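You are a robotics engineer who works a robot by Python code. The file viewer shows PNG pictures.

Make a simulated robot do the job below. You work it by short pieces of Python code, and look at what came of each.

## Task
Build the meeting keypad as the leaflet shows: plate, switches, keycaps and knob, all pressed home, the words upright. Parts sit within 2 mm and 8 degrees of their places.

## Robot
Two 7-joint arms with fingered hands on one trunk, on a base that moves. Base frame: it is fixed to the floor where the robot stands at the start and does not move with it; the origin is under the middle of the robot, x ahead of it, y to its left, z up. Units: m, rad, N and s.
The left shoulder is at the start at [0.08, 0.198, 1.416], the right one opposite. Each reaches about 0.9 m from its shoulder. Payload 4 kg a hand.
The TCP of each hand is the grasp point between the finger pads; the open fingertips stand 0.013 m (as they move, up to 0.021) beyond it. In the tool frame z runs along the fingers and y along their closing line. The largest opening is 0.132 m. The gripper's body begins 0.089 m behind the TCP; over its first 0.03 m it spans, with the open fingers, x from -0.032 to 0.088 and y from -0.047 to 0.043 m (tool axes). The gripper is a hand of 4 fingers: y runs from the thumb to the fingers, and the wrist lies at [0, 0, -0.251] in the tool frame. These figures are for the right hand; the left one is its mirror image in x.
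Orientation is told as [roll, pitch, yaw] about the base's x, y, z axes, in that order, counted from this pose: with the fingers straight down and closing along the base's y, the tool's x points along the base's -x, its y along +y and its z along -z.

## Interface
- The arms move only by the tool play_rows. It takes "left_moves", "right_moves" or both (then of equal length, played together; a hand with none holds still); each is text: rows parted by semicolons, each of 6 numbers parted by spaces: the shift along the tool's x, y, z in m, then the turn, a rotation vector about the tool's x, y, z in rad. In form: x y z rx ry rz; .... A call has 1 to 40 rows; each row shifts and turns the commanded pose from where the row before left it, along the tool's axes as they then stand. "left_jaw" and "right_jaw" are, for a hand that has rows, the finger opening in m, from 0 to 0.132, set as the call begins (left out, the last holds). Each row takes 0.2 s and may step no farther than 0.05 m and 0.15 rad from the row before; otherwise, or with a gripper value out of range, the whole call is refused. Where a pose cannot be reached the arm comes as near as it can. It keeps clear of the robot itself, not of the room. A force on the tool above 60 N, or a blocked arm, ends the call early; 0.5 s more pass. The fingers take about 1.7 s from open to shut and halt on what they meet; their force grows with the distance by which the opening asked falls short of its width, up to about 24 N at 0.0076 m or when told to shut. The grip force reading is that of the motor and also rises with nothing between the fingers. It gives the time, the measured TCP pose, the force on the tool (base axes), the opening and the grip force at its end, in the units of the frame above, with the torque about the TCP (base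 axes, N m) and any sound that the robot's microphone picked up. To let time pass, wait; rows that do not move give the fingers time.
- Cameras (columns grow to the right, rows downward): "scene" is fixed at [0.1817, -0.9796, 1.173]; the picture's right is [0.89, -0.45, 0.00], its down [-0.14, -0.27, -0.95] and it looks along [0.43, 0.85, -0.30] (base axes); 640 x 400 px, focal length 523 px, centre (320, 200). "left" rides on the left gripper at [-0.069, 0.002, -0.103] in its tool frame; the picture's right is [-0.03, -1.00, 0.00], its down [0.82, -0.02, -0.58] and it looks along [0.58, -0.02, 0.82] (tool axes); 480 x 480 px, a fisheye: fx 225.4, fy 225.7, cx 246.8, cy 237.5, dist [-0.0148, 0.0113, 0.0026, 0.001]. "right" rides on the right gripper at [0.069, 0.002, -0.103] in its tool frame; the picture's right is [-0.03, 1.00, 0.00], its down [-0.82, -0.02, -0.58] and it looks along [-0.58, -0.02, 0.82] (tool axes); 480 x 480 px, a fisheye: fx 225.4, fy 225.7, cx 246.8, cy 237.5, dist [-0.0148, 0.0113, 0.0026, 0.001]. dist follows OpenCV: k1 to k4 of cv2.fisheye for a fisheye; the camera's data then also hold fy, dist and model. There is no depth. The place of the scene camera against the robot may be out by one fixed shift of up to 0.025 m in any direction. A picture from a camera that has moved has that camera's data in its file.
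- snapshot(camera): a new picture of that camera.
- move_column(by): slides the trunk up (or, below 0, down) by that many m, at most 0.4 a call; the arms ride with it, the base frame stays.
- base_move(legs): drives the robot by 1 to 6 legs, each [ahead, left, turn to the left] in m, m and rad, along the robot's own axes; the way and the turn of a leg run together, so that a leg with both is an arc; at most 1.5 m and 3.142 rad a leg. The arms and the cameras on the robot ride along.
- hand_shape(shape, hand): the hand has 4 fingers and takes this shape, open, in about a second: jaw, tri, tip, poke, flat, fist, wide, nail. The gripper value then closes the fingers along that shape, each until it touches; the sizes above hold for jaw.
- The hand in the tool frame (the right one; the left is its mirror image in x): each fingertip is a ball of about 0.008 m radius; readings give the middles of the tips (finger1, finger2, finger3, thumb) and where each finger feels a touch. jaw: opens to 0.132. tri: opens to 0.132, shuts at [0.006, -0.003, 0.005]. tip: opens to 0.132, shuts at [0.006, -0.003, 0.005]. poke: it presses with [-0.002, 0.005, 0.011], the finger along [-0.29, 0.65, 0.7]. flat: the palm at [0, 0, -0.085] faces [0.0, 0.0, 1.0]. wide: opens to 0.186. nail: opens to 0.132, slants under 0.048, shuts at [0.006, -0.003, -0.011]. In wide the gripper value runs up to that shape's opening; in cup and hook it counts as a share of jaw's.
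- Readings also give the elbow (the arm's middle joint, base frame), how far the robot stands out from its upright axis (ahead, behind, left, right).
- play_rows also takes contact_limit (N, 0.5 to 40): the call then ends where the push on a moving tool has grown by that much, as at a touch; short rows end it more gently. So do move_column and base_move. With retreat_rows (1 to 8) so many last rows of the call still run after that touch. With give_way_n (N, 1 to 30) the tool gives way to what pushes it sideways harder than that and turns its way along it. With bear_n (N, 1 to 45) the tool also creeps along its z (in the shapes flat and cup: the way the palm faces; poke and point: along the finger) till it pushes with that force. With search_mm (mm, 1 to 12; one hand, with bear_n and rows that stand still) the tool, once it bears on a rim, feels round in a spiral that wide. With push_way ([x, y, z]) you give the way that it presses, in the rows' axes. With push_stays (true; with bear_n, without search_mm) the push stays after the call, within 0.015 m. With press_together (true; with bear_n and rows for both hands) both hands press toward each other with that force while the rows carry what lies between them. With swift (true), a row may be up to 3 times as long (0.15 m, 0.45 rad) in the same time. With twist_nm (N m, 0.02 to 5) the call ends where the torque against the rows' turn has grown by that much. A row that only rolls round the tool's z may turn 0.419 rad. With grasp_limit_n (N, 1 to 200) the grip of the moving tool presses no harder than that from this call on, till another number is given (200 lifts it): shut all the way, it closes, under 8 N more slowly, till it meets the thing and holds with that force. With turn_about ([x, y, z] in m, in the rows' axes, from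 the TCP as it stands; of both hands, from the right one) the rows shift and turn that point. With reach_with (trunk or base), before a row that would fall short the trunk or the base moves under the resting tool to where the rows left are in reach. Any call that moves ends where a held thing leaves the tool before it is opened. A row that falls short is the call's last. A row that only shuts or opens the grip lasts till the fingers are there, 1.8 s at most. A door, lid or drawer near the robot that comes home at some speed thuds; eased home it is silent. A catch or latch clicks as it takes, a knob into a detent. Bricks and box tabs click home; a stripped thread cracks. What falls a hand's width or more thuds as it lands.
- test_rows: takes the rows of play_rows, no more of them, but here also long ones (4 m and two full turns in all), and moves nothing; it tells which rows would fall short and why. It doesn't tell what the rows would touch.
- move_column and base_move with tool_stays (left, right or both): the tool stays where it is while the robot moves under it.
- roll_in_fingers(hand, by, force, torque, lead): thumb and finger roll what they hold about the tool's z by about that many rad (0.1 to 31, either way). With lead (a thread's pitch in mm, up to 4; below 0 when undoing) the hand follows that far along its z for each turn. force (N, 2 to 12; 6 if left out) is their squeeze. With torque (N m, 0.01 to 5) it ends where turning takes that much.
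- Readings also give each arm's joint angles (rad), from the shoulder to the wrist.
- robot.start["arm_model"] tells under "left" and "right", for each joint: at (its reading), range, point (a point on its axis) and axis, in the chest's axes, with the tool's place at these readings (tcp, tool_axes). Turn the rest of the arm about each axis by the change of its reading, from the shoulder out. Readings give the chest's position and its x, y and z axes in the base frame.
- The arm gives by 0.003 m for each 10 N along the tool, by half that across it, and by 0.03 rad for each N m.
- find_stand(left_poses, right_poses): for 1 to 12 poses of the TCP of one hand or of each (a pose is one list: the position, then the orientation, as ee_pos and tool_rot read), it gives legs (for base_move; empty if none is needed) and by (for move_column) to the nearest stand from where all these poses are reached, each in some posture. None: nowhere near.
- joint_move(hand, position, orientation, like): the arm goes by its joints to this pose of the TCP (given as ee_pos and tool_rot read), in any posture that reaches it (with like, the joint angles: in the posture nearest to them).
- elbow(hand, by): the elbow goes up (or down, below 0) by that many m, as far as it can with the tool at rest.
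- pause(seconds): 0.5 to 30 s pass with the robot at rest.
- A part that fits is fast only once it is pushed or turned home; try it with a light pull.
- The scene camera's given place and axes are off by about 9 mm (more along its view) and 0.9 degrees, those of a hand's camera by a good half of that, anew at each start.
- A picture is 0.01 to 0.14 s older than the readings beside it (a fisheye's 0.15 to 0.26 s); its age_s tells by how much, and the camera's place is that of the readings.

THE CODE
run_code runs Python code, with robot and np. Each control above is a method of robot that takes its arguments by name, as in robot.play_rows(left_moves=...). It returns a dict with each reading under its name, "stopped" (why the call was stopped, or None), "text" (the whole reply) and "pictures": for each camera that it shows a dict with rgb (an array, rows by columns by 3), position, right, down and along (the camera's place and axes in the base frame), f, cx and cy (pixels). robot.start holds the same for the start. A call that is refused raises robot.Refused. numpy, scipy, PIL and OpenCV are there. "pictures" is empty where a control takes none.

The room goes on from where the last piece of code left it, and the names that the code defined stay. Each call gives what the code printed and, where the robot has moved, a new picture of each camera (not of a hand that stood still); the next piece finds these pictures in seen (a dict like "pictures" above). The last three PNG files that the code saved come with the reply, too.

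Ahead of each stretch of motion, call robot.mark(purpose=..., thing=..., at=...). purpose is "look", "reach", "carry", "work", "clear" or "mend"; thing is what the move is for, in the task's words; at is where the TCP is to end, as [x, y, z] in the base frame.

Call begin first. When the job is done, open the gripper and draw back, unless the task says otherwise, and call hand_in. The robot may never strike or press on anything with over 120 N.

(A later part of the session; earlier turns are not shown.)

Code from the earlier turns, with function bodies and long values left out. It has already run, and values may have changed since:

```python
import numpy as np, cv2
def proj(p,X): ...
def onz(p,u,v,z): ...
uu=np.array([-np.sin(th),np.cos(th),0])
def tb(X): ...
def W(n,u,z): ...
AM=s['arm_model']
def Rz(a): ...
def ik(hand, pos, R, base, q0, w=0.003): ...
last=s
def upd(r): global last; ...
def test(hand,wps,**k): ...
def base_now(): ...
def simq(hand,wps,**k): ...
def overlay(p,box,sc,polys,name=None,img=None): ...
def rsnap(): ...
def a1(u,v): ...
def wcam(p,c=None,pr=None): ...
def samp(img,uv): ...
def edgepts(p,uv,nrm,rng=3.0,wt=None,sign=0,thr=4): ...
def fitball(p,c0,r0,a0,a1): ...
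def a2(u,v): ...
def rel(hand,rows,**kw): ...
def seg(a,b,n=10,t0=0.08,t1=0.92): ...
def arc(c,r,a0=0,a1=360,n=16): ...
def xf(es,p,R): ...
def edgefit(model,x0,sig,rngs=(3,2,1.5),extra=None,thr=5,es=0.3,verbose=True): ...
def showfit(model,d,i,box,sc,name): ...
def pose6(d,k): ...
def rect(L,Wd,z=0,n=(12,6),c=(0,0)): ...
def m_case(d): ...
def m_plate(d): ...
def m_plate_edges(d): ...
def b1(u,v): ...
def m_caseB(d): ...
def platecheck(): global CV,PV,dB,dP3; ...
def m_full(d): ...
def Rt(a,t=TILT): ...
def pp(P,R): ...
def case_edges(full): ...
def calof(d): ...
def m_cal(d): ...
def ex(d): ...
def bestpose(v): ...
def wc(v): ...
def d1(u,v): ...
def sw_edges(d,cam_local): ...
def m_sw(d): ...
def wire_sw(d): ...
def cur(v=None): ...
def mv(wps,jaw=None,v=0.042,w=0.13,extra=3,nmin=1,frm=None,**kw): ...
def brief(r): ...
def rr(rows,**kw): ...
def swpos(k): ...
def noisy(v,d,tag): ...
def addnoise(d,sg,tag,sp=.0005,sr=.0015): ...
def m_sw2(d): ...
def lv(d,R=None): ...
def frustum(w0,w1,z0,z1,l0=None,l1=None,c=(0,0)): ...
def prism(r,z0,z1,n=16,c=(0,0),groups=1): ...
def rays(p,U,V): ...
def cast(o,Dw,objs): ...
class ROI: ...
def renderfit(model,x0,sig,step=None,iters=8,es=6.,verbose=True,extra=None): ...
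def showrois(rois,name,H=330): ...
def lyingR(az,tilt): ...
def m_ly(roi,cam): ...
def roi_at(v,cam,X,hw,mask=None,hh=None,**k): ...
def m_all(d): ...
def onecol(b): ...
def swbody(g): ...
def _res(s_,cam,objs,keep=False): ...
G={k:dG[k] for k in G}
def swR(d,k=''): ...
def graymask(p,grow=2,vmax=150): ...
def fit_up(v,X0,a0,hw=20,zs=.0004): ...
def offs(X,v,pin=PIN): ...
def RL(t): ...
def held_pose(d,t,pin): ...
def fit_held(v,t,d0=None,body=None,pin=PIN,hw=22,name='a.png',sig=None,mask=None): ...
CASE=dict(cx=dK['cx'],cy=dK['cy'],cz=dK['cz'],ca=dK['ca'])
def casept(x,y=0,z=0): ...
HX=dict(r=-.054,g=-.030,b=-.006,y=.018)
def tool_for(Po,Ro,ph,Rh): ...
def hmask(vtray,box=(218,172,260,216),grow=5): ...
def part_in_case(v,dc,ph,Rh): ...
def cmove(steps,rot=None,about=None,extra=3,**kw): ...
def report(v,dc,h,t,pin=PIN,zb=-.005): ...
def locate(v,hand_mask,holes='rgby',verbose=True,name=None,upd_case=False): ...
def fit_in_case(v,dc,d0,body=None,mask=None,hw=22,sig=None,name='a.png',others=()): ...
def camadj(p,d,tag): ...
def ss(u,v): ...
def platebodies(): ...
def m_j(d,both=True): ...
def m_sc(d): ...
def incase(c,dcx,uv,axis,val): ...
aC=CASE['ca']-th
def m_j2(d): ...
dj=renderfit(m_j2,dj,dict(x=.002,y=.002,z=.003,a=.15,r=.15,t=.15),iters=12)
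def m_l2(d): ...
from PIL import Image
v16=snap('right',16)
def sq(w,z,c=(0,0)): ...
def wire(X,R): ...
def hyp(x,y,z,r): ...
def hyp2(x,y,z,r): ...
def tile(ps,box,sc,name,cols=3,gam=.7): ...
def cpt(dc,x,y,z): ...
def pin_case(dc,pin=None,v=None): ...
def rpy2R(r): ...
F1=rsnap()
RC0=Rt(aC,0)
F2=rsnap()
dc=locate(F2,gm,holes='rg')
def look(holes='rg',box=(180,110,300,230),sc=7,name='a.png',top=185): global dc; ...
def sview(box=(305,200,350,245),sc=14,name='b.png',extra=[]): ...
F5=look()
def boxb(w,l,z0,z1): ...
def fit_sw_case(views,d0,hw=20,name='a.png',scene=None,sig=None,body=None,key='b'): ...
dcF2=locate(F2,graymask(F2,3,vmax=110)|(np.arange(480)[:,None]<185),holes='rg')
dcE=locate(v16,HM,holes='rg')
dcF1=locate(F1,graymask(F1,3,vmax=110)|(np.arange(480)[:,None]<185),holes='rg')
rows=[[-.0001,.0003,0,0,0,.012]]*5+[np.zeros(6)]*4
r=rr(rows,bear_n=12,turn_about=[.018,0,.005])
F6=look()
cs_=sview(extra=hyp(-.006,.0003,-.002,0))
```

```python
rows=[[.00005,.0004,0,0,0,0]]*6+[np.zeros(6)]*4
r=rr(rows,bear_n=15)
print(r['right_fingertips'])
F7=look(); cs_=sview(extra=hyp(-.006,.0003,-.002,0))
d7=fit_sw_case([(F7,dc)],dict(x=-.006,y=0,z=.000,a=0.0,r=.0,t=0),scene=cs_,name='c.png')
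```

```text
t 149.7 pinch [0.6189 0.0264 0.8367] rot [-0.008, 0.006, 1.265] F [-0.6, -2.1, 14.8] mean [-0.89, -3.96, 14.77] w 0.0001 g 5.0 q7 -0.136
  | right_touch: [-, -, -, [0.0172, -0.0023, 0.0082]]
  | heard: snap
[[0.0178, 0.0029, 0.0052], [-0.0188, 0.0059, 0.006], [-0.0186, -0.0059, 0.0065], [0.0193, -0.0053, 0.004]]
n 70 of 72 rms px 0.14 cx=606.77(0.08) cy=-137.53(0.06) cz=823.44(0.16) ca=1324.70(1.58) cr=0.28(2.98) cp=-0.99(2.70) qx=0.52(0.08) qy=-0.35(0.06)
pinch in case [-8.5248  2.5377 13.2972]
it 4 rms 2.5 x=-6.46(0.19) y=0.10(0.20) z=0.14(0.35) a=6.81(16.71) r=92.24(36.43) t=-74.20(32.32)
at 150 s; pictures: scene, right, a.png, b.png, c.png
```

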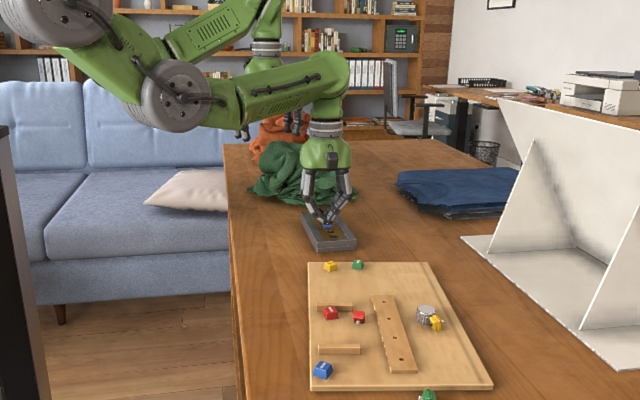

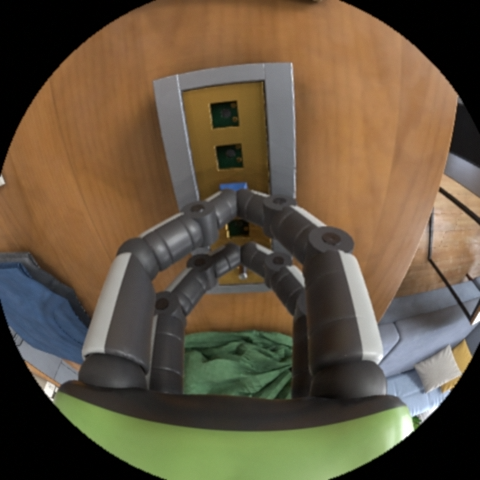

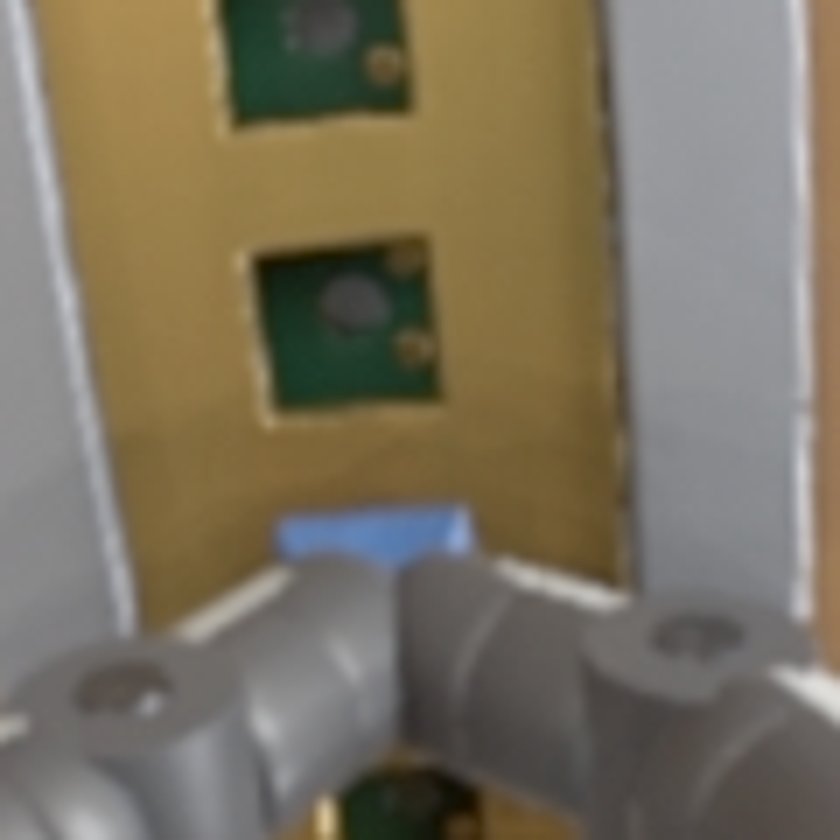

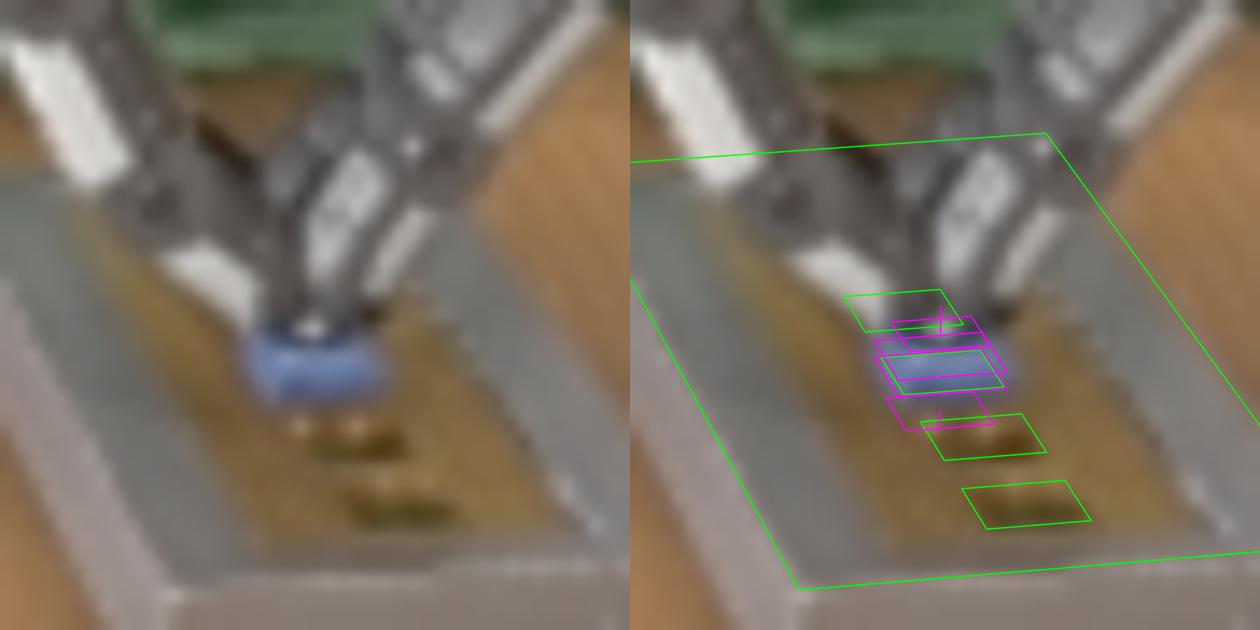

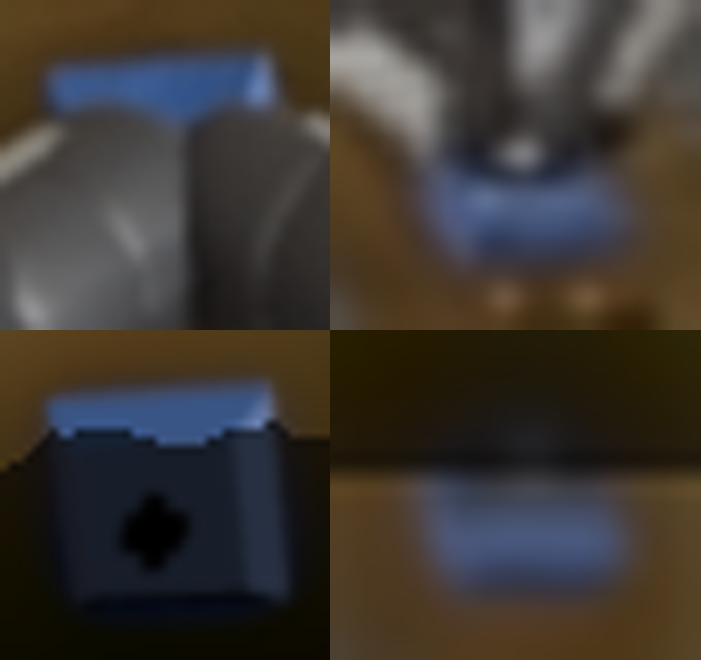

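```python
PF=np.array([-.018,0,.005])
def pf(P,R): return (np.array(P)-R@PF,R)
dg=np.radians
for a in (aC-np.pi,):
  for key in 'ry':
    print('---',key,np.degrees(a))
    up=pp(cpt(dc,-.006,0,.06),RC0)
    wps=[up,pf(cpt(dc,-.1,0,.08),Rt(dg(0),0)),pf(cpt(dc,HX[key],0,.05),Rt(a,dg(-50))),pf(cpt(dc,HX[key],0,.006),Rt(a,dg(-78)))]
    simq('right',wps,v=.05,w=.3)
```

```text
--- r -88.13248232804187
[0.621 0.045 0.892] [-0.55  0.24  0.5   1.1   2.29  2.33 -0.2 ] 0.0 elb [ 0.36 -0.12  1.1 ] wr [0.62 0.04 1.14]
[0.615 0.003 0.903] [-0.47  0.14  0.53  1.24  2.19  2.46  0.19] 0.0 elb [ 0.35 -0.14  1.09] wr [0.62 0.   1.15]
[ 0.608 -0.051  0.908] [-0.37  0.05  0.54  1.37  2.09  2.59  0.55] 0.0 elb [ 0.33 -0.16  1.07] wr [ 0.61 -0.05  1.16]
[ 0.607 -0.063  0.908] [-0.28  0.1   0.47  1.4   2.11  2.71  0.94] 0.0 elb [ 0.34 -0.17  1.07] wr [ 0.63 -0.09  1.16]
[ 0.613 -0.042  0.905] [-0.16  0.24  0.29  1.37  2.49  2.64  1.46] 0.0001 elb [ 0.36 -0.19  1.07] wr [ 0.66 -0.13  1.13]
[ 0.621 -0.018  0.898] [-0.09  0.45 -0.2   1.59  2.86  2.46  2.07] 0.0176 elb [ 0.36 -0.2   1.06] wr [ 0.66 -0.17  1.1 ]
[ 0.623 -0.013  0.88 ] [ 0.    0.48 -0.21  1.5   2.86  2.63  2.15] 0.0891 elb [ 0.37 -0.21  1.06] wr [ 0.68 -0.21  1.09]
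[ 0.623 -0.02   0.848] [ 0.17  0.58 -0.21  1.03  2.86  2.86  1.54] 0.1251 elb [ 0.4  -0.24  1.08] wr [ 0.69 -0.29  0.99]
[ 0.623 -0.02   0.848] [ 0.17  0.58 -0.21  1.03  2.86  2.86  1.54] 0.1251 elb [ 0.4  -0.24  1.08] wr [ 0.69 -0.29  0.99]
--- y -88.13248232804187
[0.621 0.045 0.892] [-0.55  0.24  0.5   1.1   2.29  2.33 -0.2 ] 0.0 elb [ 0.36 -0.12  1.1 ] wr [0.62 0.04 1.14]
[0.615 0.003 0.903] [-0.47  0.14  0.53  1.24  2.19  2.46  0.19] 0.0 elb [ 0.35 -0.14  1.09] wr [0.62 0.   1.15]
[ 0.608 -0.051  0.908] [-0.37  0.05  0.54  1.37  2.09  2.59  0.55] 0.0 elb [ 0.33 -0.16  1.07] wr [ 0.61 -0.05  1.16]
[ 0.607 -0.06   0.908] [-0.29  0.11  0.46  1.4   2.11  2.7   0.95] 0.0 elb [ 0.34 -0.17  1.07] wr [ 0.63 -0.08  1.16]
[ 0.612 -0.011  0.905] [-0.22  0.26  0.27  1.35  2.56  2.56  1.59] 0.0001 elb [ 0.37 -0.17  1.07] wr [ 0.66 -0.1   1.13]
[0.619 0.045 0.898] [-0.25  0.49 -0.21  1.58  2.86  2.37  2.27] 0.0315 elb [ 0.37 -0.17  1.06] wr [ 0.66 -0.09  1.12]
[0.62 0.06 0.88] [-0.24  0.48 -0.21  1.62  2.86  2.41  2.56] 0.109 elb [ 0.36 -0.17  1.06] wr [ 0.65 -0.1   1.12]
[0.621 0.052 0.848] [ 0.02  0.6  -0.21  1.1   2.86  2.86  1.67] 0.1586 elb [ 0.4  -0.21  1.08] wr [ 0.7  -0.21  1.02]
[0.621 0.052 0.848] [ 0.02  0.6  -0.21  1.1   2.86  2.86  1.67] 0.1586 elb [ 0.4  -0.21  1.08] wr [ 0.7  -0.21  1.02]
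at 150 s; pictures: none, as the robot has not moved
```

```python
def allik(hand,pos,R,base=None,n=40,seed=0):
    base=base_now() if base is None else base; rg=np.array(AM[hand]['range']); rs=np.random.RandomState(seed); out=[]
    for i in range(n):
        q0=rs.uniform(rg[:,0],rg[:,1]); q0[:4]=np.array(last[hand+'_joint angles'])[:4]+rs.normal(0,.15,4)
        q,e,pts=ik(hand,pos,R,base,q0,w=.001)
        if e<1e-3:
            mg=np.minimum(q-rg[:,0],rg[:,1]-q)
            if not any(np.abs(q[4:]-o[0][4:]).max()<.9 for o in out): out.append((q,mg.min(),pts))
    return out
b0=np.array(base_now()); print(b0)
for nm,a,tl in [('point+u',aC-np.pi,-78),('point+n',aC+np.pi/2,-78),('point-u',aC,-78),('vert0',0,0),('vert180',np.pi,0),('vert-90',-np.pi/2,0),('vert90',np.pi/2,0)]:
    P,R=pf(cpt(dc,-.03,0,.006),Rt(a,dg(tl)))
    for dz in (0,-.15):
        for q,mg,pts in allik('right',P,R,b0+[0,0,0,dz],n=25): print(nm,dz,q.round(2),'margin %.2f'%mg,'elb',tb(pts[3]).round(2),'wr',tb(pts[5]).round(2))
```

```text
[ 0.1216 -0.0524 -0.265   1.3605]
point+u 0 [ 0.08  0.31  0.52  0.08 -2.38  1.85  1.89] margin 0.04 elb [ 0.41 -0.23  1.12] wr [ 0.63 -0.24  0.9 ]
point+u 0 [ 0.08  0.28  0.46  0.24  1.93 -1.87 -0.  ] margin 0.21 elb [ 0.4  -0.23  1.1 ] wr [ 0.63 -0.24  0.9 ]
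point+u -0.15 [ 0.08 -0.19  1.03  0.64  2.03 -2.03  0.58] margin 0.61 elb [ 0.33 -0.22  0.96] wr [ 0.63 -0.24  0.9 ]
point+u -0.15 [ 0.09  0.02  0.46  1.17 -2.48  2.08  2.49] margin 0.38 elb [ 0.32 -0.22  0.91] wr [ 0.63 -0.24  0.9 ]
point+n 0 [-0.9  -0.41  0.56  1.04  1.26  0.99  0.06] margin 0.74 elb [ 0.21 -0.22  1.05] wr [ 0.38 -0.    0.9 ]
point+n 0 [-0.89 -0.22  0.13  1.35 -1.29 -0.99 -2.65] margin 0.35 elb [ 0.2  -0.22  1.03] wr [ 0.38 -0.    0.9 ]
point+n -0.15 [-0.89 -0.69  0.88  1.43  1.59  1.06 -0.51] margin 0.46 elb [ 0.19 -0.24  0.92] wr [ 0.38 -0.    0.9 ]
point+n -0.15 [-0.89 -0.81  1.1   1.25 -1.04 -1.04 -3.  ] margin 0.00 elb [ 0.19 -0.24  0.94] wr [ 0.38 -0.    0.9 ]
vert0 0 [-0.49  0.04  0.65  1.    2.44  2.08  1.37] margin 0.43 elb [ 0.34 -0.14  1.09] wr [0.6  0.01 1.09]
vert0 0 [-0.49  0.12  0.44  1.16  0.75 -2.15 -0.32] margin 0.71 elb [ 0.34 -0.14  1.07] wr [0.6  0.01 1.09]
vert0 -0.15 [-0.49 -0.12  1.32  0.71  2.18  2.47  1.12] margin 0.34 elb [ 0.34 -0.14  1.02] wr [0.6  0.01 1.09]
vert0 -0.15 [-0.49 -0.03  1.05  1.    1.16 -2.71  0.1 ] margin 0.15 elb [ 0.35 -0.14  0.99] wr [0.6  0.01 1.09]
vert180 0 [-0.46  0.08  1.09  0.26  0.53 -1.73  2.57] margin 0.22 elb [ 0.37 -0.13  1.16] wr [0.64 0.01 1.09]
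vert180 0 [-0.46  0.16  0.65  0.81  2.49  1.99 -1.76] margin 0.37 elb [ 0.37 -0.13  1.11] wr [0.64 0.01 1.09]
vert180 -0.15 [-0.45  0.23  0.68  1.15  1.3  -2.86 -2.95] margin 0.00 elb [ 0.39 -0.12  0.97] wr [0.64 0.01 1.09]
vert180 -0.15 [-0.45  0.05  1.59  0.03  0.7  -2.06  2.73] margin 0.00 elb [ 0.37 -0.13  1.09] wr [0.64 0.01 1.09]
vert180 -0.15 [-0.45  0.02  1.37  0.41  2.32  2.27 -1.92] margin 0.28 elb [ 0.37 -0.13  1.05] wr [0.64 0.01 1.09]
vert-90 0 [-0.51  0.07  1.25  0.03  0.48 -1.62  1.  ] margin 0.00 elb [ 0.37 -0.12  1.19] wr [0.62 0.02 1.09]
vert-90 0 [-0.51  0.22  0.42  1.05  2.43  2.09  2.95] margin 0.05 elb [ 0.36 -0.13  1.08] wr [0.62 0.02 1.09]
vert-90 -0.15 [-0.51  0.    1.63  0.03  0.7  -2.06  1.21] margin 0.00 elb [ 0.36 -0.13  1.09] wr [0.62 0.02 1.09]
vert-90 -0.15 [-0.51  0.1   0.95  0.95  2.03  2.66  2.55] margin 0.20 elb [ 0.37 -0.12  0.99] wr [0.62 0.02 1.09]
vert90 0 [-0.44  0.01  0.83  0.78  2.49  1.98 -0.2 ] margin 0.37 elb [ 0.35 -0.15  1.11] wr [ 0.62 -0.01  1.09]
vert90 0 [-0.44 -0.03  1.35  0.03  0.48 -1.62 -2.21] margin 0.00 elb [ 0.36 -0.14  1.19] wr [ 0.62 -0.01  1.09]
vert90 -0.15 [-0.44 -0.12  1.5   0.43  2.32  2.28 -0.38] margin 0.15 elb [ 0.35 -0.15  1.05] wr [ 0.62 -0.01  1.09]
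vert90 -0.15 [-0.44 -0.12  1.66  0.18  0.74 -2.14 -1.95] margin 0.00 elb [ 0.35 -0.15  1.08] wr [ 0.62 -0.01  1.09]
at 150 s; pictures: none, as the robot has not moved
```

```python
robot.mark(purpose='clear',thing='blue switch',at=list(map(float,pp(cpt(dc,-.008,0,.046),RC0)[0])))
r=rr([[0,0,-.004],[0,-.001,-.010],[0,-.001,-.014],[0,0,-.008]])
r=upd(robot.hand_shape(shape='nail',hand='right')); brief(r); print(r['right_fingertips'])
G1=rsnap(); gm=graymask(G1,3,vmax=110); gm[:,150:330]=True
dc=locate(G1,gm,holes='rgy'); print(pin_case(dc)); tile([G1],(190,90,290,250),7,'a.png',1)
cs_=sview(extra=hyp(-.006,.0003,-.002,0))
```

```text
t 151.0 pinch [0.6196 0.0267 0.8652] rot [0.001, -0.004, 1.267] F [0.0, 0.1, -0.2] mean None w 0.0001 g 9.6 q7 -0.22
t 151.9 pinch [0.6196 0.0268 0.8652] rot [0.001, -0.002, 1.267] F [-0.5, 0.3, 0.0] mean None w 0.1231 g 0.1 q7 -0.22
[[0.018, 0.0686, 0.0078], [-0.0178, 0.0707, 0.0053], [-0.0182, -0.0675, 0.0067], [0.0174, -0.0716, 0.0067]]
n 129 of 129 rms px 0.19 cx=606.66(0.04) cy=-137.17(0.06) cz=822.88(0.11) ca=1324.52(0.69) cr=0.09(2.98) cp=-3.91(2.07) qx=0.44(0.09) qy=-0.34(0.06)
[-8.3451  1.628  42.3586]
at 152 s; pictures: scene, right, a.png, b.png
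```

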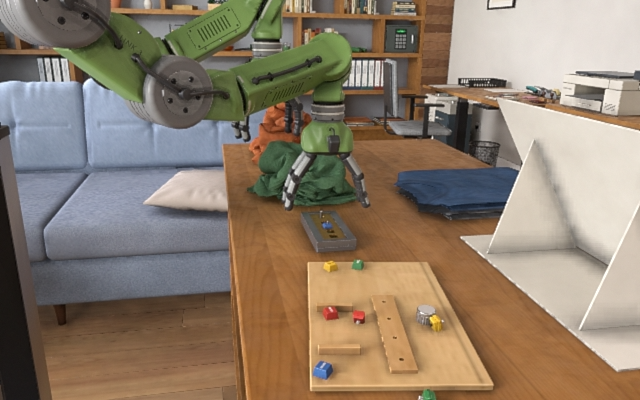

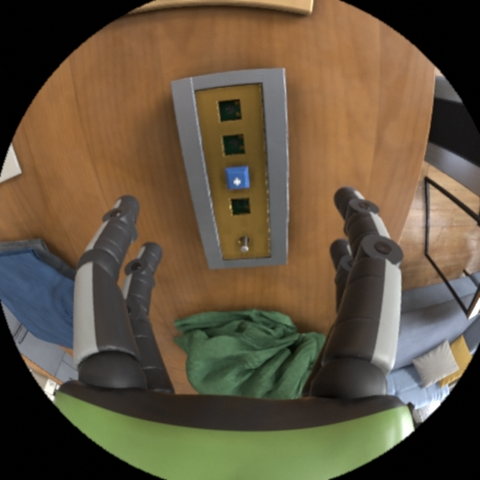

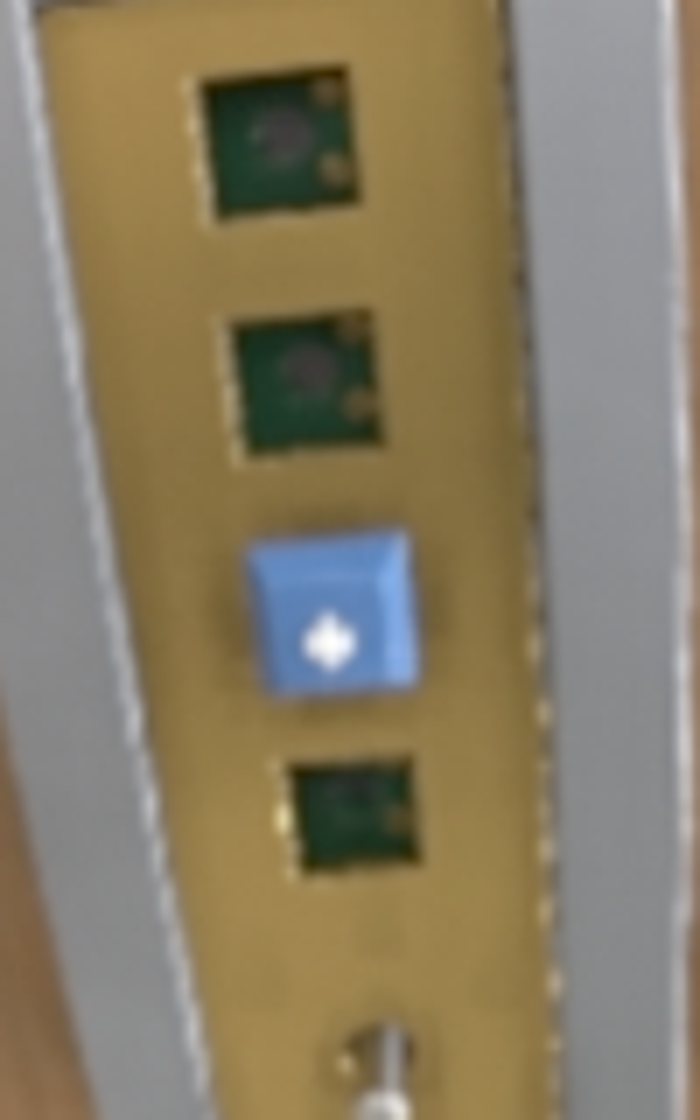

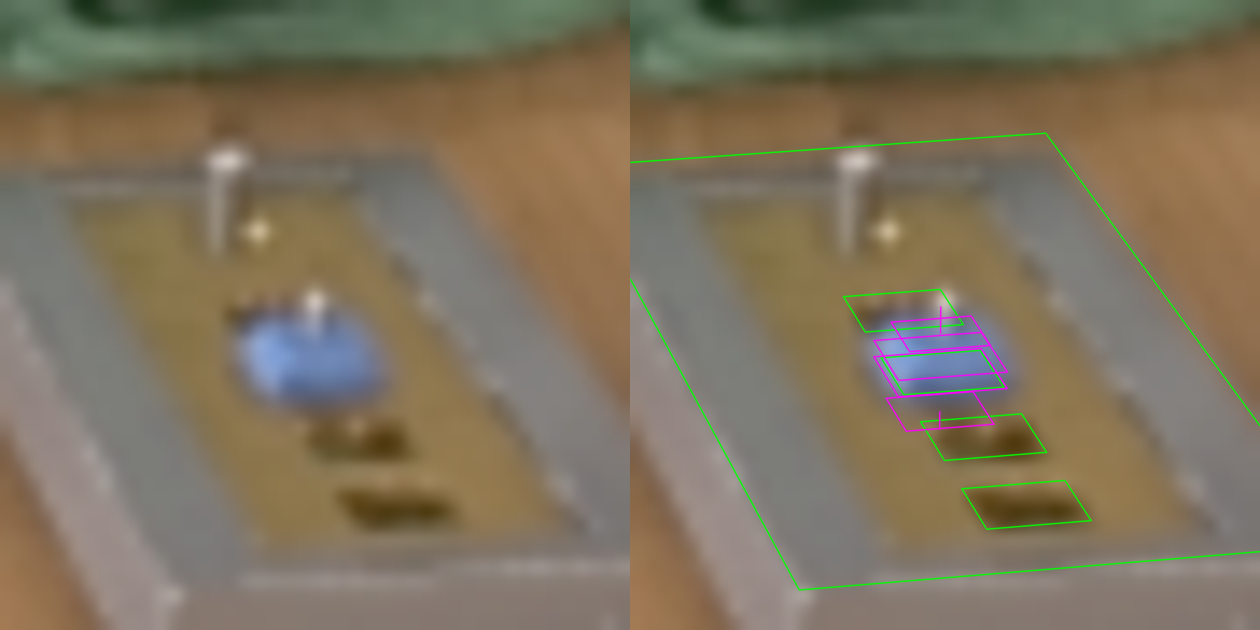

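```python
print(G)
def upper(d):
    cross=[boxb(d['sw'],.0012,d['ht'],d['hs']),boxb(.0012,d['sw'],d['ht'],d['hs'])]
    return [frustum(d['wb'],d['wb'],0,d['hb']),frustum(d['wb'],d['wt'],d['hb'],d['ht'])]+cross
cH=wcam(G1,None,cur(G1)); p_,R_q=pose6(dc,'c'); X_=p_+R_q@[HX['b']+dc['qx'],dc['qy'],-.002]
roi=roi_at(G1,cH,X_+[0,0,.003],17,None,blur=.65)
pS,RS=pose6(CASE,'c'); XS=pS+RS@[HX['b']+dc['qx'],dc['qy'],-.002]; uv=proj(cs_,XS+[0,0,.004]); roiS_=ROI(cs_,(uv[0]-7,uv[1]-8,uv[0]+8,uv[1]+6),None,blur=.8)
du=renderfit(lambda d:[(roi,cH,[(upper(d),X_+R_q@[d['x'],d['y'],0],R_q@Rz(d['a']))]),(roiS_,cs_,[(upper(d),XS+RS@[d['x'],d['y2'],d['z2']],RS)])],
  dict(x=0,y=0,a=0,wb=.0154,wt=.0113,hb=.0024,ht=.0057,hs=.0098,sw=.004,y2=0,z2=0),dict(x=.0004,y=.0004,a=.03,wb=.0005,wt=.001,hb=.001,ht=.001,hs=.0015,sw=.0005,y2=.001,z2=.0005),iters=12)
showrois([roi,roiS_],'a.png')
```

```text
{'wb': np.float64(0.013925689142779302), 'wb0': np.float64(0.012510162507245624), 'hb': 0.0057, 'hc': np.float64(0.001808633489645086), 'wf': 0.0155, 'hf': 0.0024, 'wt': 0.0112, 'ht': 0.0057, 'hs': np.float64(0.009728139280052572), 'hp': np.float64(0.0026836821334859768), 'rp': np.float64(0.0016130008122399678)}
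it 6 rms 3.1 x=-0.40(0.08) y=0.20(0.03) a=-7.21(5.15) wb=15.71(0.08) wt=10.62(0.19) hb=3.39(0.21) ht=6.82(0.21) hs=11.36(0.27) sw=4.30(0.12) y2=0.08(0.24) z2=-0.19(0.28)
at 152 s; pictures: a.png
```

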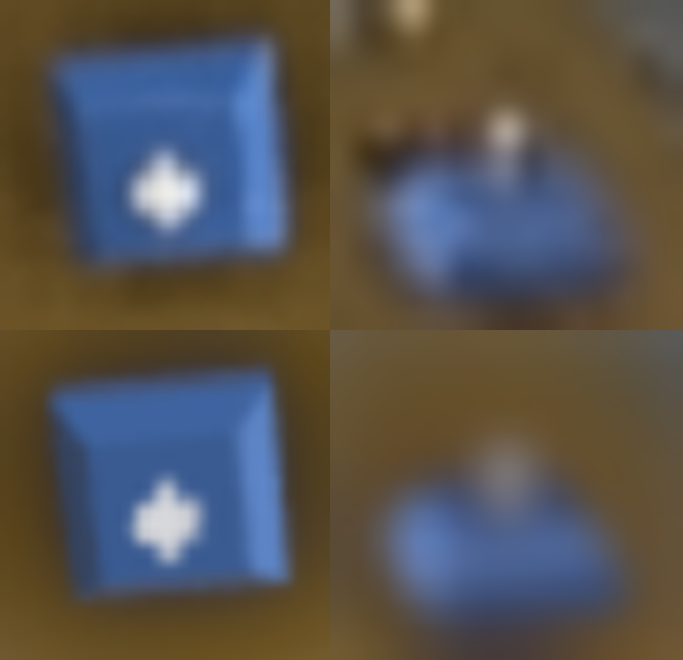

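```python
SWB=[frustum(.0124,.0139,-.0057,-.0039),frustum(.0139,.0139,-.0039,-.001),frustum(.0156,.0156,-.001,.0024),frustum(.0156,.0108,.0024,.0058),
     boxb(.0042,.0012,.0058,.0102),boxb(.0012,.0042,.0058,.0102),onecol(prism(.0016,-.0084,-.0057,8))]
NP=np.array([.018,0,-.0022])
def npp(P,R): return (np.array(P)-R@NP,R)
def nail(v=None):
    P,R=cur(v); return P+R@NP
Rg=Rt(0,dg(22))
wps=[npp(W(.62,-.06,.895),Rt(dg(70),dg(4))),npp(W(.625,-.36,.885),Rt(dg(12),dg(18))),npp(W(.625,-.447,.853),Rg)]
r=test('right',wps,v=.042,w=.13)
simq('right',wps+[npp(W(.638,-.447,.812),Rt(0,dg(45)))],v=.05,w=.3)
```

```text
15 every row is in reach
right fingertips at the last pose, as now bent (base frame): [[0.499, -0.533, 0.845], [0.531, -0.542, 0.858], [0.491, -0.681, 0.858], [0.459, -0.673, 0.845]]
[ 0.625 -0.023  0.892] [-0.39  0.08  0.55  1.27  2.3   2.37 -0.19] 0.0 elb [ 0.34 -0.16  1.08] wr [ 0.62 -0.04  1.14]
[ 0.631 -0.122  0.894] [-0.15 -0.06  0.55  1.45  2.36  2.33 -0.07] 0.0 elb [ 0.32 -0.19  1.06] wr [ 0.61 -0.15  1.14]
[ 0.637 -0.22   0.892] [ 0.11 -0.11  0.52  1.55  2.46  2.24  0.06] 0.0 elb [ 0.3  -0.22  1.06] wr [ 0.59 -0.25  1.14]
[ 0.641 -0.319  0.89 ] [ 0.36 -0.08  0.47  1.56  2.58  2.12  0.21] 0.0 elb [ 0.29 -0.24  1.05] wr [ 0.57 -0.34  1.13]
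[ 0.642 -0.416  0.876] [0.57 0.01 0.39 1.48 2.72 1.95 0.32] 0.0 elb [ 0.3  -0.26  1.05] wr [ 0.56 -0.42  1.11]
[ 0.648 -0.448  0.833] [ 0.59  0.19 -0.2   1.8   2.86  1.54  0.58] 0.0426 elb [ 0.27 -0.25  1.03] wr [ 0.53 -0.41  1.06]
[ 0.652 -0.447  0.823] [ 0.53  0.14 -0.21  1.81  2.86  1.36  0.73] 0.0599 elb [ 0.26 -0.24  1.03] wr [ 0.52 -0.39  1.04]
at 152 s; pictures: scene
```

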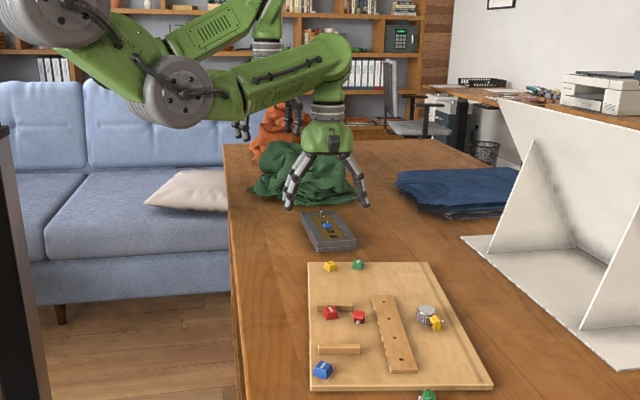

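```python
def chk(P,R,dz,q0=None,b=None):
    b=np.array(base_now())+[0,0,0,dz] if b is None else b
    best=None
    for q00 in ([0.3,0,.6,1.3,2.4,2.1,0.5],[0.3,-.2,1.1,1.,2.2,2.,1.]):
        q,e,pts=ik('right',P,R,b,np.array(q00 if q0 is None else q0),w=.001)
        if best is None or e<best[1]-1e-4: best=(q,e,pts)
    q,e,pts=best; return '%s e=%.3f elb %s'%(q.round(2),e,tb(pts[3]).round(2))
T=[('green45',npp(W(.638,-.447,.812),Rt(0,dg(45)))),('red45',npp(W(.602,-.291,.817),Rt(dg(65),dg(45)))),('red0',npp(W(.602,-.291,.817),Rt(dg(65),0))),('free45',npp(W(.65,-.19,.817),Rt(dg(0),dg(45)))),('free45b',npp(W(.65,-.19,.817),Rt(dg(45),dg(45)))),('yel',npp(W(.697,-.321,.817),Rt(dg(90),0))),('case',npp(cpt(dc,-.03,0,.005),RC0)),('case0',npp(cpt(dc,.018,0,.005),Rt(aC-np.pi/2,0)))]
for nm,(P,R) in T:
    for dz in (0,-.1,-.15,-.2): print(nm,dz,chk(P,R,dz))
```

```text
green45 0 [ 0.53  0.14 -0.21  1.81  2.86  1.36  0.73] e=0.060 elb [ 0.26 -0.24  1.03]
green45 -0.1 [ 0.63  0.2  -0.21  2.04  2.86  1.76  0.5 ] e=0.038 elb [ 0.27 -0.25  0.93]
green45 -0.15 [ 0.67  0.25 -0.21  2.13  2.86  1.92  0.42] e=0.026 elb [ 0.28 -0.26  0.88]
green45 -0.2 [ 0.71  0.3  -0.21  2.2   2.86  2.07  0.37] e=0.014 elb [ 0.29 -0.28  0.84]
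red45 0 [ 0.59  0.32 -0.21  1.59  2.86  2.42 -0.97] e=0.044 elb [ 0.31 -0.27  1.04]
red45 -0.1 [ 0.62  0.3  -0.21  1.85  2.86  2.64 -0.96] e=0.011 elb [ 0.3  -0.27  0.94]
red45 -0.15 [ 0.64  0.03  0.36  1.64  2.86  2.71 -0.94] e=0.000 elb [ 0.3  -0.27  0.9 ]
red45 -0.2 [ 0.64 -0.24  0.99  1.28  2.86  2.72 -0.94] e=0.000 elb [ 0.3  -0.27  0.9 ]
red0 0 [ 0.17 -0.12  0.63  1.18  2.43  2.08 -0.43] e=0.000 elb [ 0.31 -0.23  1.07]
red0 -0.1 [ 0.17 -0.28  1.07  1.09  2.23  2.4  -0.63] e=0.000 elb [ 0.31 -0.23  1.01]
red0 -0.15 [ 0.17 -0.36  1.35  0.94  2.16  2.5  -0.71] e=0.000 elb [ 0.31 -0.23  0.99]
red0 -0.2 [ 0.17 -0.4   1.62  0.74  2.1   2.57 -0.76] e=0.000 elb [ 0.32 -0.23  0.98]
free45 0 [-0.06 -0.38  0.33  1.63  2.82  0.94  1.43] e=0.000 elb [ 0.18 -0.21  1.04]
free45 -0.1 [-0.06 -0.42  0.45  1.87  2.71  1.32  1.28] e=0.000 elb [ 0.19 -0.21  0.94]
free45 -0.15 [-0.06 -0.41  0.51  1.96  2.64  1.52  1.2 ] e=0.000 elb [ 0.2  -0.21  0.89]
free45 -0.2 [-0.06 -0.37  0.58  2.02  2.55  1.73  1.1 ] e=0.000 elb [ 0.22 -0.21  0.85]
free45b 0 [ 0.08  0.14 -0.21  1.91  2.86  1.78  0.22] e=0.072 elb [ 0.26 -0.21  1.03]
free45b -0.1 [ 0.19  0.2  -0.21  2.11  2.86  2.12  0.05] e=0.045 elb [ 0.28 -0.22  0.93]
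free45b -0.15 [ 0.23  0.23 -0.21  2.2   2.86  2.26  0.  ] e=0.031 elb [ 0.29 -0.23  0.88]
free45b -0.2 [ 0.26  0.28 -0.21  2.27  2.86  2.38 -0.02] e=0.017 elb [ 0.31 -0.23  0.84]
yel 0 [ 0.2   0.28  0.45  0.85  2.52  1.92 -0.81] e=0.000 elb [ 0.4  -0.25  1.1 ]
yel -0.1 [ 0.2   0.16  0.82  0.82  2.33  2.26 -1.  ] e=0.000 elb [ 0.4  -0.25  1.03]
yel -0.15 [ 0.2   0.12  1.04  0.7   2.25  2.38 -1.08] e=0.000 elb [ 0.4  -0.25  1.01]
yel -0.2 [ 0.2   0.12  1.26  0.53  2.19  2.46 -1.14] e=0.000 elb [ 0.4  -0.25  1.  ]
case 0 [-0.51  0.18  0.49  0.98  2.47  2.03 -0.19] e=0.000 elb [ 0.36 -0.13  1.09]
case -0.1 [-0.51  0.06  0.86  0.94  2.25  2.38 -0.4 ] e=0.000 elb [ 0.36 -0.13  1.02]
case -0.15 [-0.51  0.02  1.11  0.8   2.17  2.49 -0.49] e=0.000 elb [ 0.36 -0.13  1.  ]
case -0.2 [-0.51  0.01  1.35  0.6   2.1   2.57 -0.55] e=0.000 elb [ 0.37 -0.12  0.99]
case0 0 [-0.55  0.37  0.3   0.95  2.49  1.99  1.44] e=0.000 elb [ 0.38 -0.11  1.1 ]
case0 -0.1 [-0.55  0.31  0.52  1.06  2.21  2.43  1.17] e=0.000 elb [ 0.38 -0.11  1.02]
case0 -0.15 [-0.55  0.28  0.7   1.    2.06  2.63  1.01] e=0.000 elb [ 0.39 -0.1   0.99]
case0 -0.2 [-0.54  0.24  0.97  0.82  1.95  2.76  0.9 ] e=0.000 elb [ 0.39 -0.1   0.97]
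at 152 s; pictures: none, as the robot has not moved
```

```python
NF=np.array([-.018,0,-.0022])
def nfp(P,R): return (np.array(P)-R@NF,R)
Rk=Rt(dg(100),0)
wps=[npp(W(.635,-.06,.885),Rt(dg(88),0)),npp(W(.683,-.27,.872),Rt(dg(98),0)),npp(W(.690,-.3006,.848),Rk)]
robot.mark(purpose='mend',thing='knob',at=list(map(float,wps[-1][0])))
r=mv(wps,jaw=.030)
K1=rsnap(); print(r['right_fingertips'])
Image.fromarray(cv2.resize(K1['rgb'],None,fx=2,fy=2,interpolation=cv2.INTER_CUBIC)).save('a.png')
```

```text
t 155.3 pinch [ 0.6869 -0.3019  0.84  ] rot [-0.005, 0.0, 1.465] F [0.2, 0.1, -0.5] mean [0.4, -0.22, -0.18] w 0.0303 g 0.1 q7 -1.052
[[0.018, 0.0223, -0.0117], [-0.018, 0.0236, -0.0105], [-0.0183, -0.0233, -0.0106], [0.0179, -0.0227, -0.0106]]
at 155 s; pictures: scene, right, a.png
```

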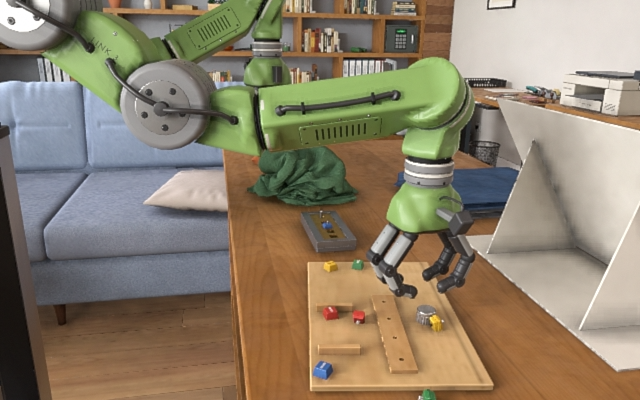

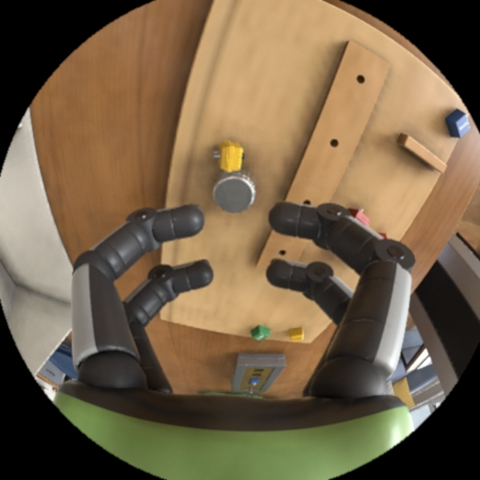

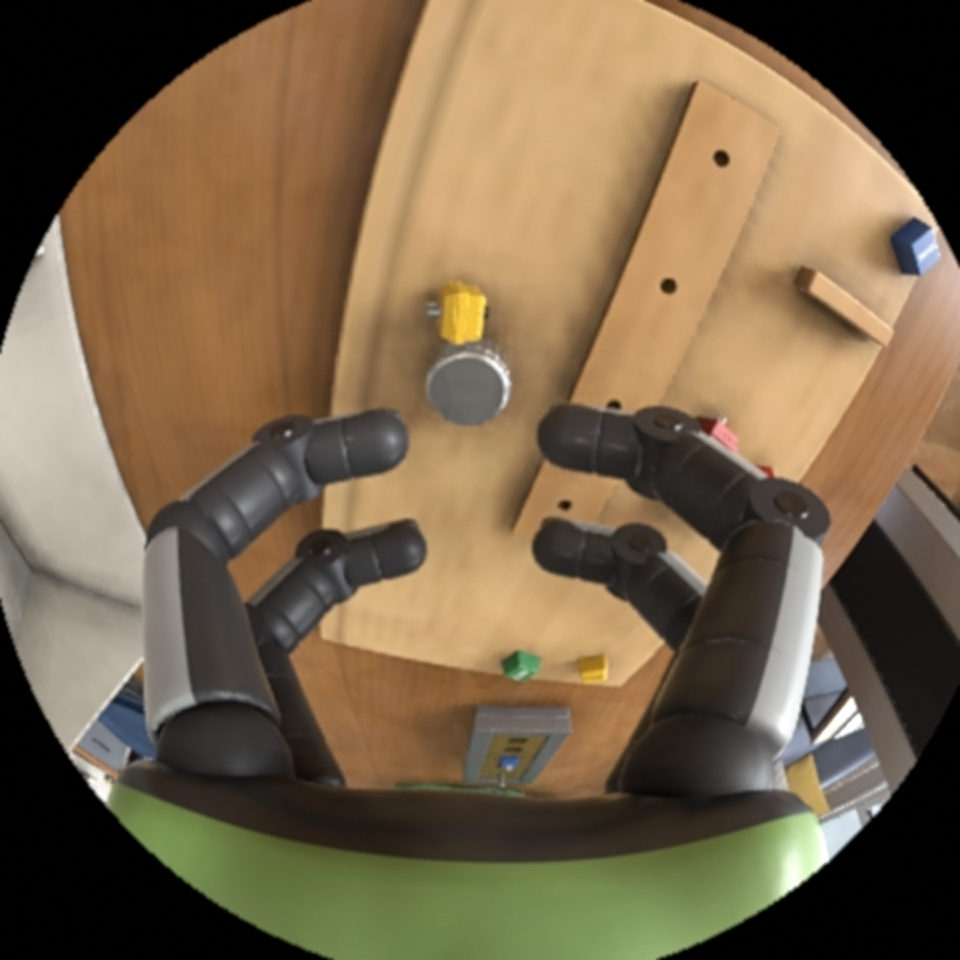

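```python
TRAY=.8087
def fit_lying(views,X0,az,tilt,hw=19,name='a.png',extra_objs=(),zs=.0006,mask=None,ts=.06):
    items=[]
    for v in views:
        c=wcam(v,None,cur(v)); items.append((roi_at(v,c,X0,hw,graymask(v,1,vmax=110) if mask is None else mask,blur=.65),c))
    d=renderfit(lambda d:[(roi,c,[(SWB,np.array([d['x'],d['y'],d['z']]),lyingR(d['az'],d['t']))]+list(extra_objs)) for roi,c in items],dict(x=X0[0],y=X0[1],z=X0[2],az=az,t=tilt),dict(x=.003,y=.003,z=zs,az=.2,t=ts),iters=12)
    showrois([i[0] for i in items],name); X=np.array([d['x'],d['y'],d['z']]); print('at',tb(X),'az %.1f tilt %.1f'%(np.degrees(d['az']),np.degrees(d['t']))); return X,d['az'],d['t']
cK=wcam(K1,None,cur(K1))
def circ(r,z,c,n=40):
    t=np.arange(n)*2*np.pi/n; return (np.stack([c[0]+r*np.cos(t),c[1]+r*np.sin(t),z+0*t],1),np.stack([-np.sin(t),np.cos(t),0*t],1))
X0=onz(cK,234,195,.826); print(tb(X0))
dk=edgefit(lambda d:[(cK,[circ(d['r'],d['z'],(d['x'],d['y']))])],dict(x=X0[0],y=X0[1],z=.826,r=.0105),dict(x=.002,y=.002,r=.001),rngs=(2,1.5))
KN=np.array([dk['x'],dk['y'],.826]); print(tb(KN), tb(nail()))
overlay(cK,(205,130,265,220),10,[circ(dk['r'],.826,KN)[0],(circ(.012,TRAY,KN)[0],(0,255,0)),(circ(.012,.8245,KN)[0],(0,255,255))],name='b.png')
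mk=graymask(K1,2,vmax=255)
XY,azY,tY=fit_lying([K1],onz(cK,231,156,TRAY+.0078),dg(8),dg(74),mask=(np.arange(480)[:,None]<171)&np.ones((480,480),bool))
```

```text
[ 0.689  -0.2988  0.826 ]
n 36 of 40 rms px 0.28 x=580.56(0.06) y=-476.58(0.06) r=11.14(0.04)
[ 0.6894 -0.2981  0.826 ] [ 0.6869 -0.3019  0.8472]
it 4 rms 3.6 x=579.71(0.06) y=-498.86(0.08) z=815.85(0.24) az=23.31(7.03) t=1309.74(10.05)
at [ 0.6948 -0.3197  0.8158] az 1.3 tilt 75.0
at 155 s; pictures: b.png, a.png
```

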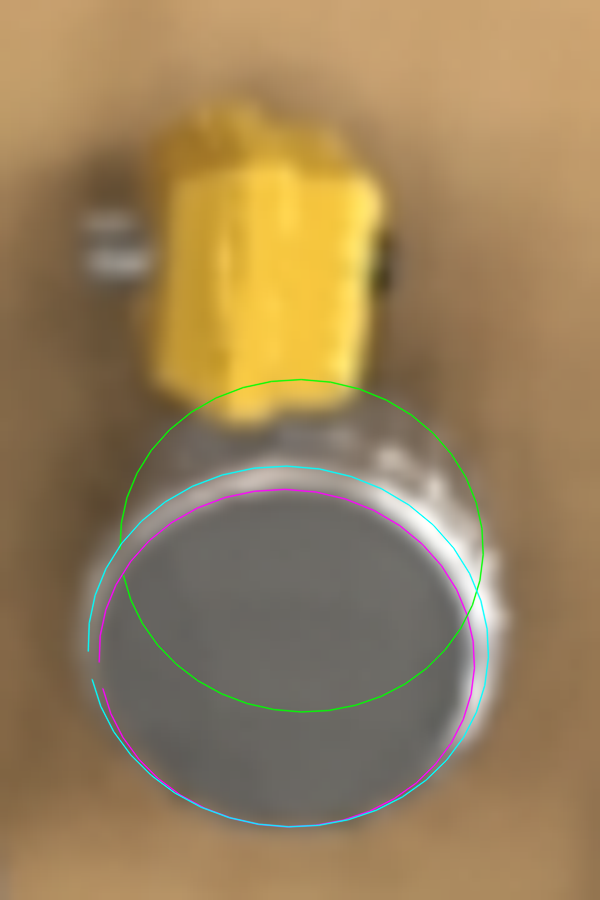

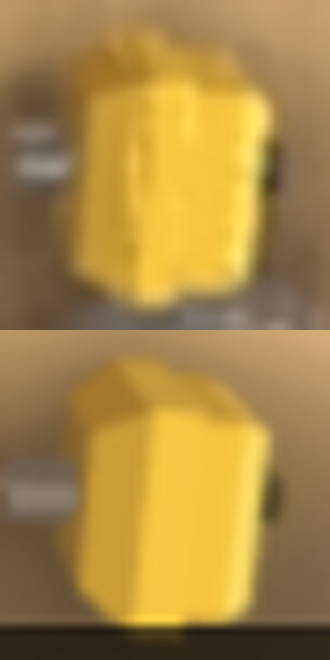

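```python
g=KN.copy(); g[2]=.8185; g+=uu*.0004
wps=[npp(g+[0,0,.016],Rk),npp(g,Rk)]
robot.mark(purpose='mend',thing='knob',at=list(map(float,wps[-1][0])))
r=mv(wps,v=.012,extra=0,contact_limit=3)
print(tb(nail()))
if not r['stopped']:
    r=rr([[0,0,0]]*2,right_jaw=0.0,grasp_limit_n=4); print(r['right_fingertips'])
K2=rsnap(); tile([K2],(170,130,310,290),6,'a.png',1)
```

```text
t 156.9 pinch [ 0.6917 -0.2966  0.8119] rot [0.001, -0.001, 1.462] F [0.2, -0.5, -0.3] mean None w 0.0303 g 0.1 q7 -0.972
[ 0.6917 -0.2966  0.8191]
t 158.2 pinch [ 0.6919 -0.2965  0.8121] rot [-0.001, -0.001, 1.462] F [-0.1, 0.2, 0.3] mean [-0.06, 0.05, 0.2] w 0.0132 g 2.9 q7 -0.972
[[0.0183, 0.019, -0.0112], [-0.0181, 0.0075, -0.0096], [-0.0187, -0.0074, -0.0109], [0.0171, -0.0208, -0.0102]]
at 158 s; pictures: scene, right, a.png
```

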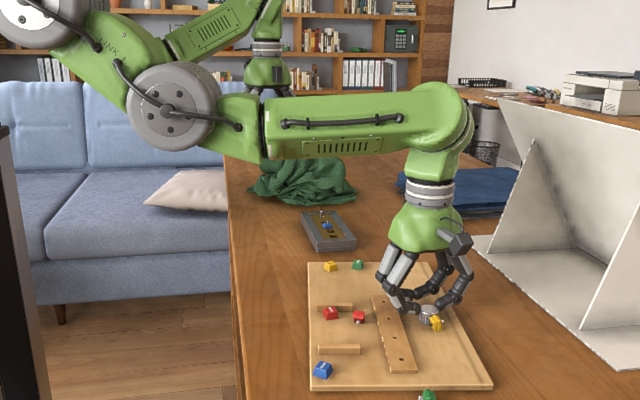

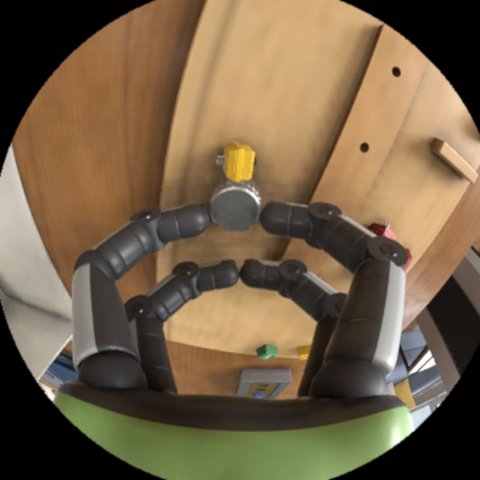

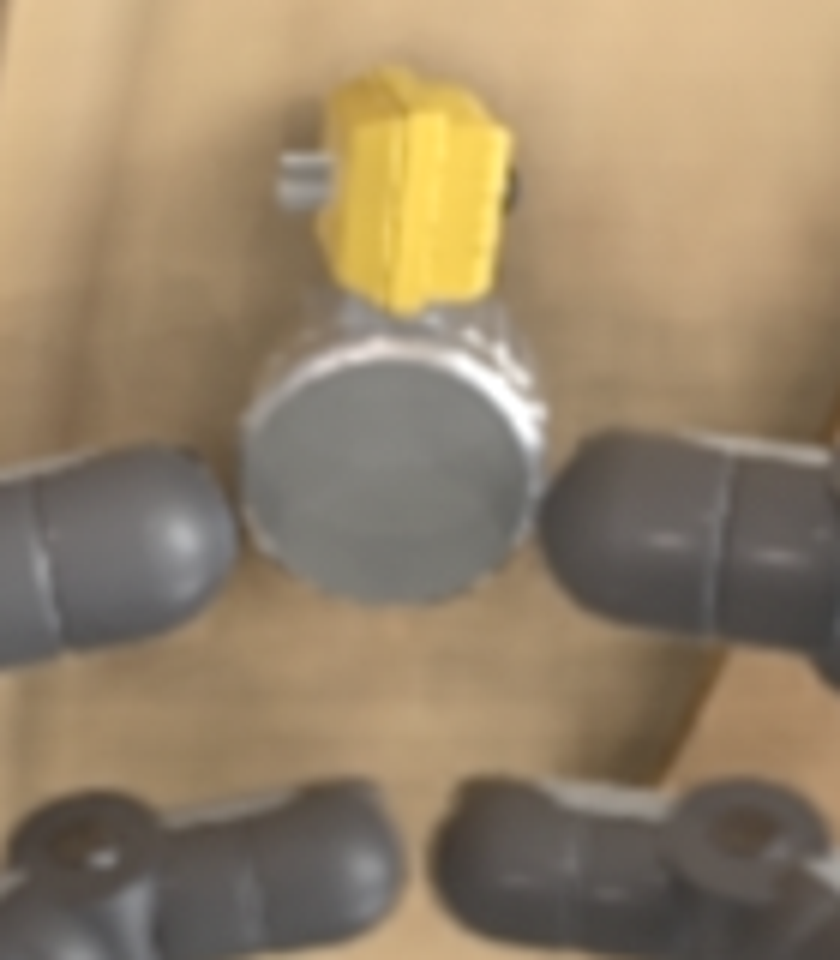

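```python
print(last['text'][last['text'].find('right_ee'):last['text'].find('right_joint')]); print([k for k in last])
r=upd(robot.pause(seconds=.5)); brief(r); print(r['right_fingertips'])
```

```text
right_ee_pos: [0.5851, -0.4581, 0.8173]
right_tool_rot: [-0.001, -0.001, 1.462]
right_force: [-0.1, 0.2, 0.3]
right_mean force: [-0.06, 0.05, 0.2]
right_wrist_torque: [0.01, -0.01, 0.02]
right_width: 0.0132
right_finger_force: 2.9
right_shape: nail
right_fingertips: [[0.0183, 0.019, -0.0112], [-0.0181, 0.0075, -0.0096], [-0.0187, -0.0074, -0.0109], [0.0171, -0.0208, -0.0102]]

['stopped', 'text', 'time', 'left_ee_pos', 'left_tool_rot', 'left_force', 'left_mean force', 'left_wrist_torque', 'left_width', 'left_finger_force', 'left_shape', 'left_fingertips', 'left_joint angles', 'left_elbow', 'right_ee_pos', 'right_tool_rot', 'right_force', 'right_mean force', 'right_wrist_torque', 'right_width', 'right_finger_force', 'right_shape', 'right_fingertips', 'right_joint angles', 'right_elbow', "right joints allow a turn about the tool's z of", 'trunk travel left (down, up)', 'robot x, y, heading', 'stands out', 'chest position', 'chest axes', 'stops so far', 'pictures']
t 159.0 pinch [ 0.692  -0.296   0.8125] rot [-0.002, 0.0, 1.463] F [0.6, 0.6, 1.0] mean [-0.67, 0.4, 1.28] w 0.0094 g 3.9 q7 -0.972
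  | right_touch: [[0.0196, 0.0131, -0.0059], -, -, [0.0202, -0.0114, -0.0061]]
[[0.0182, 0.0178, -0.0118], [-0.0173, 0.0057, -0.0111], [-0.0177, -0.0059, -0.0119], [0.0178, -0.0167, -0.0112]]
at 159 s; pictures: scene
```

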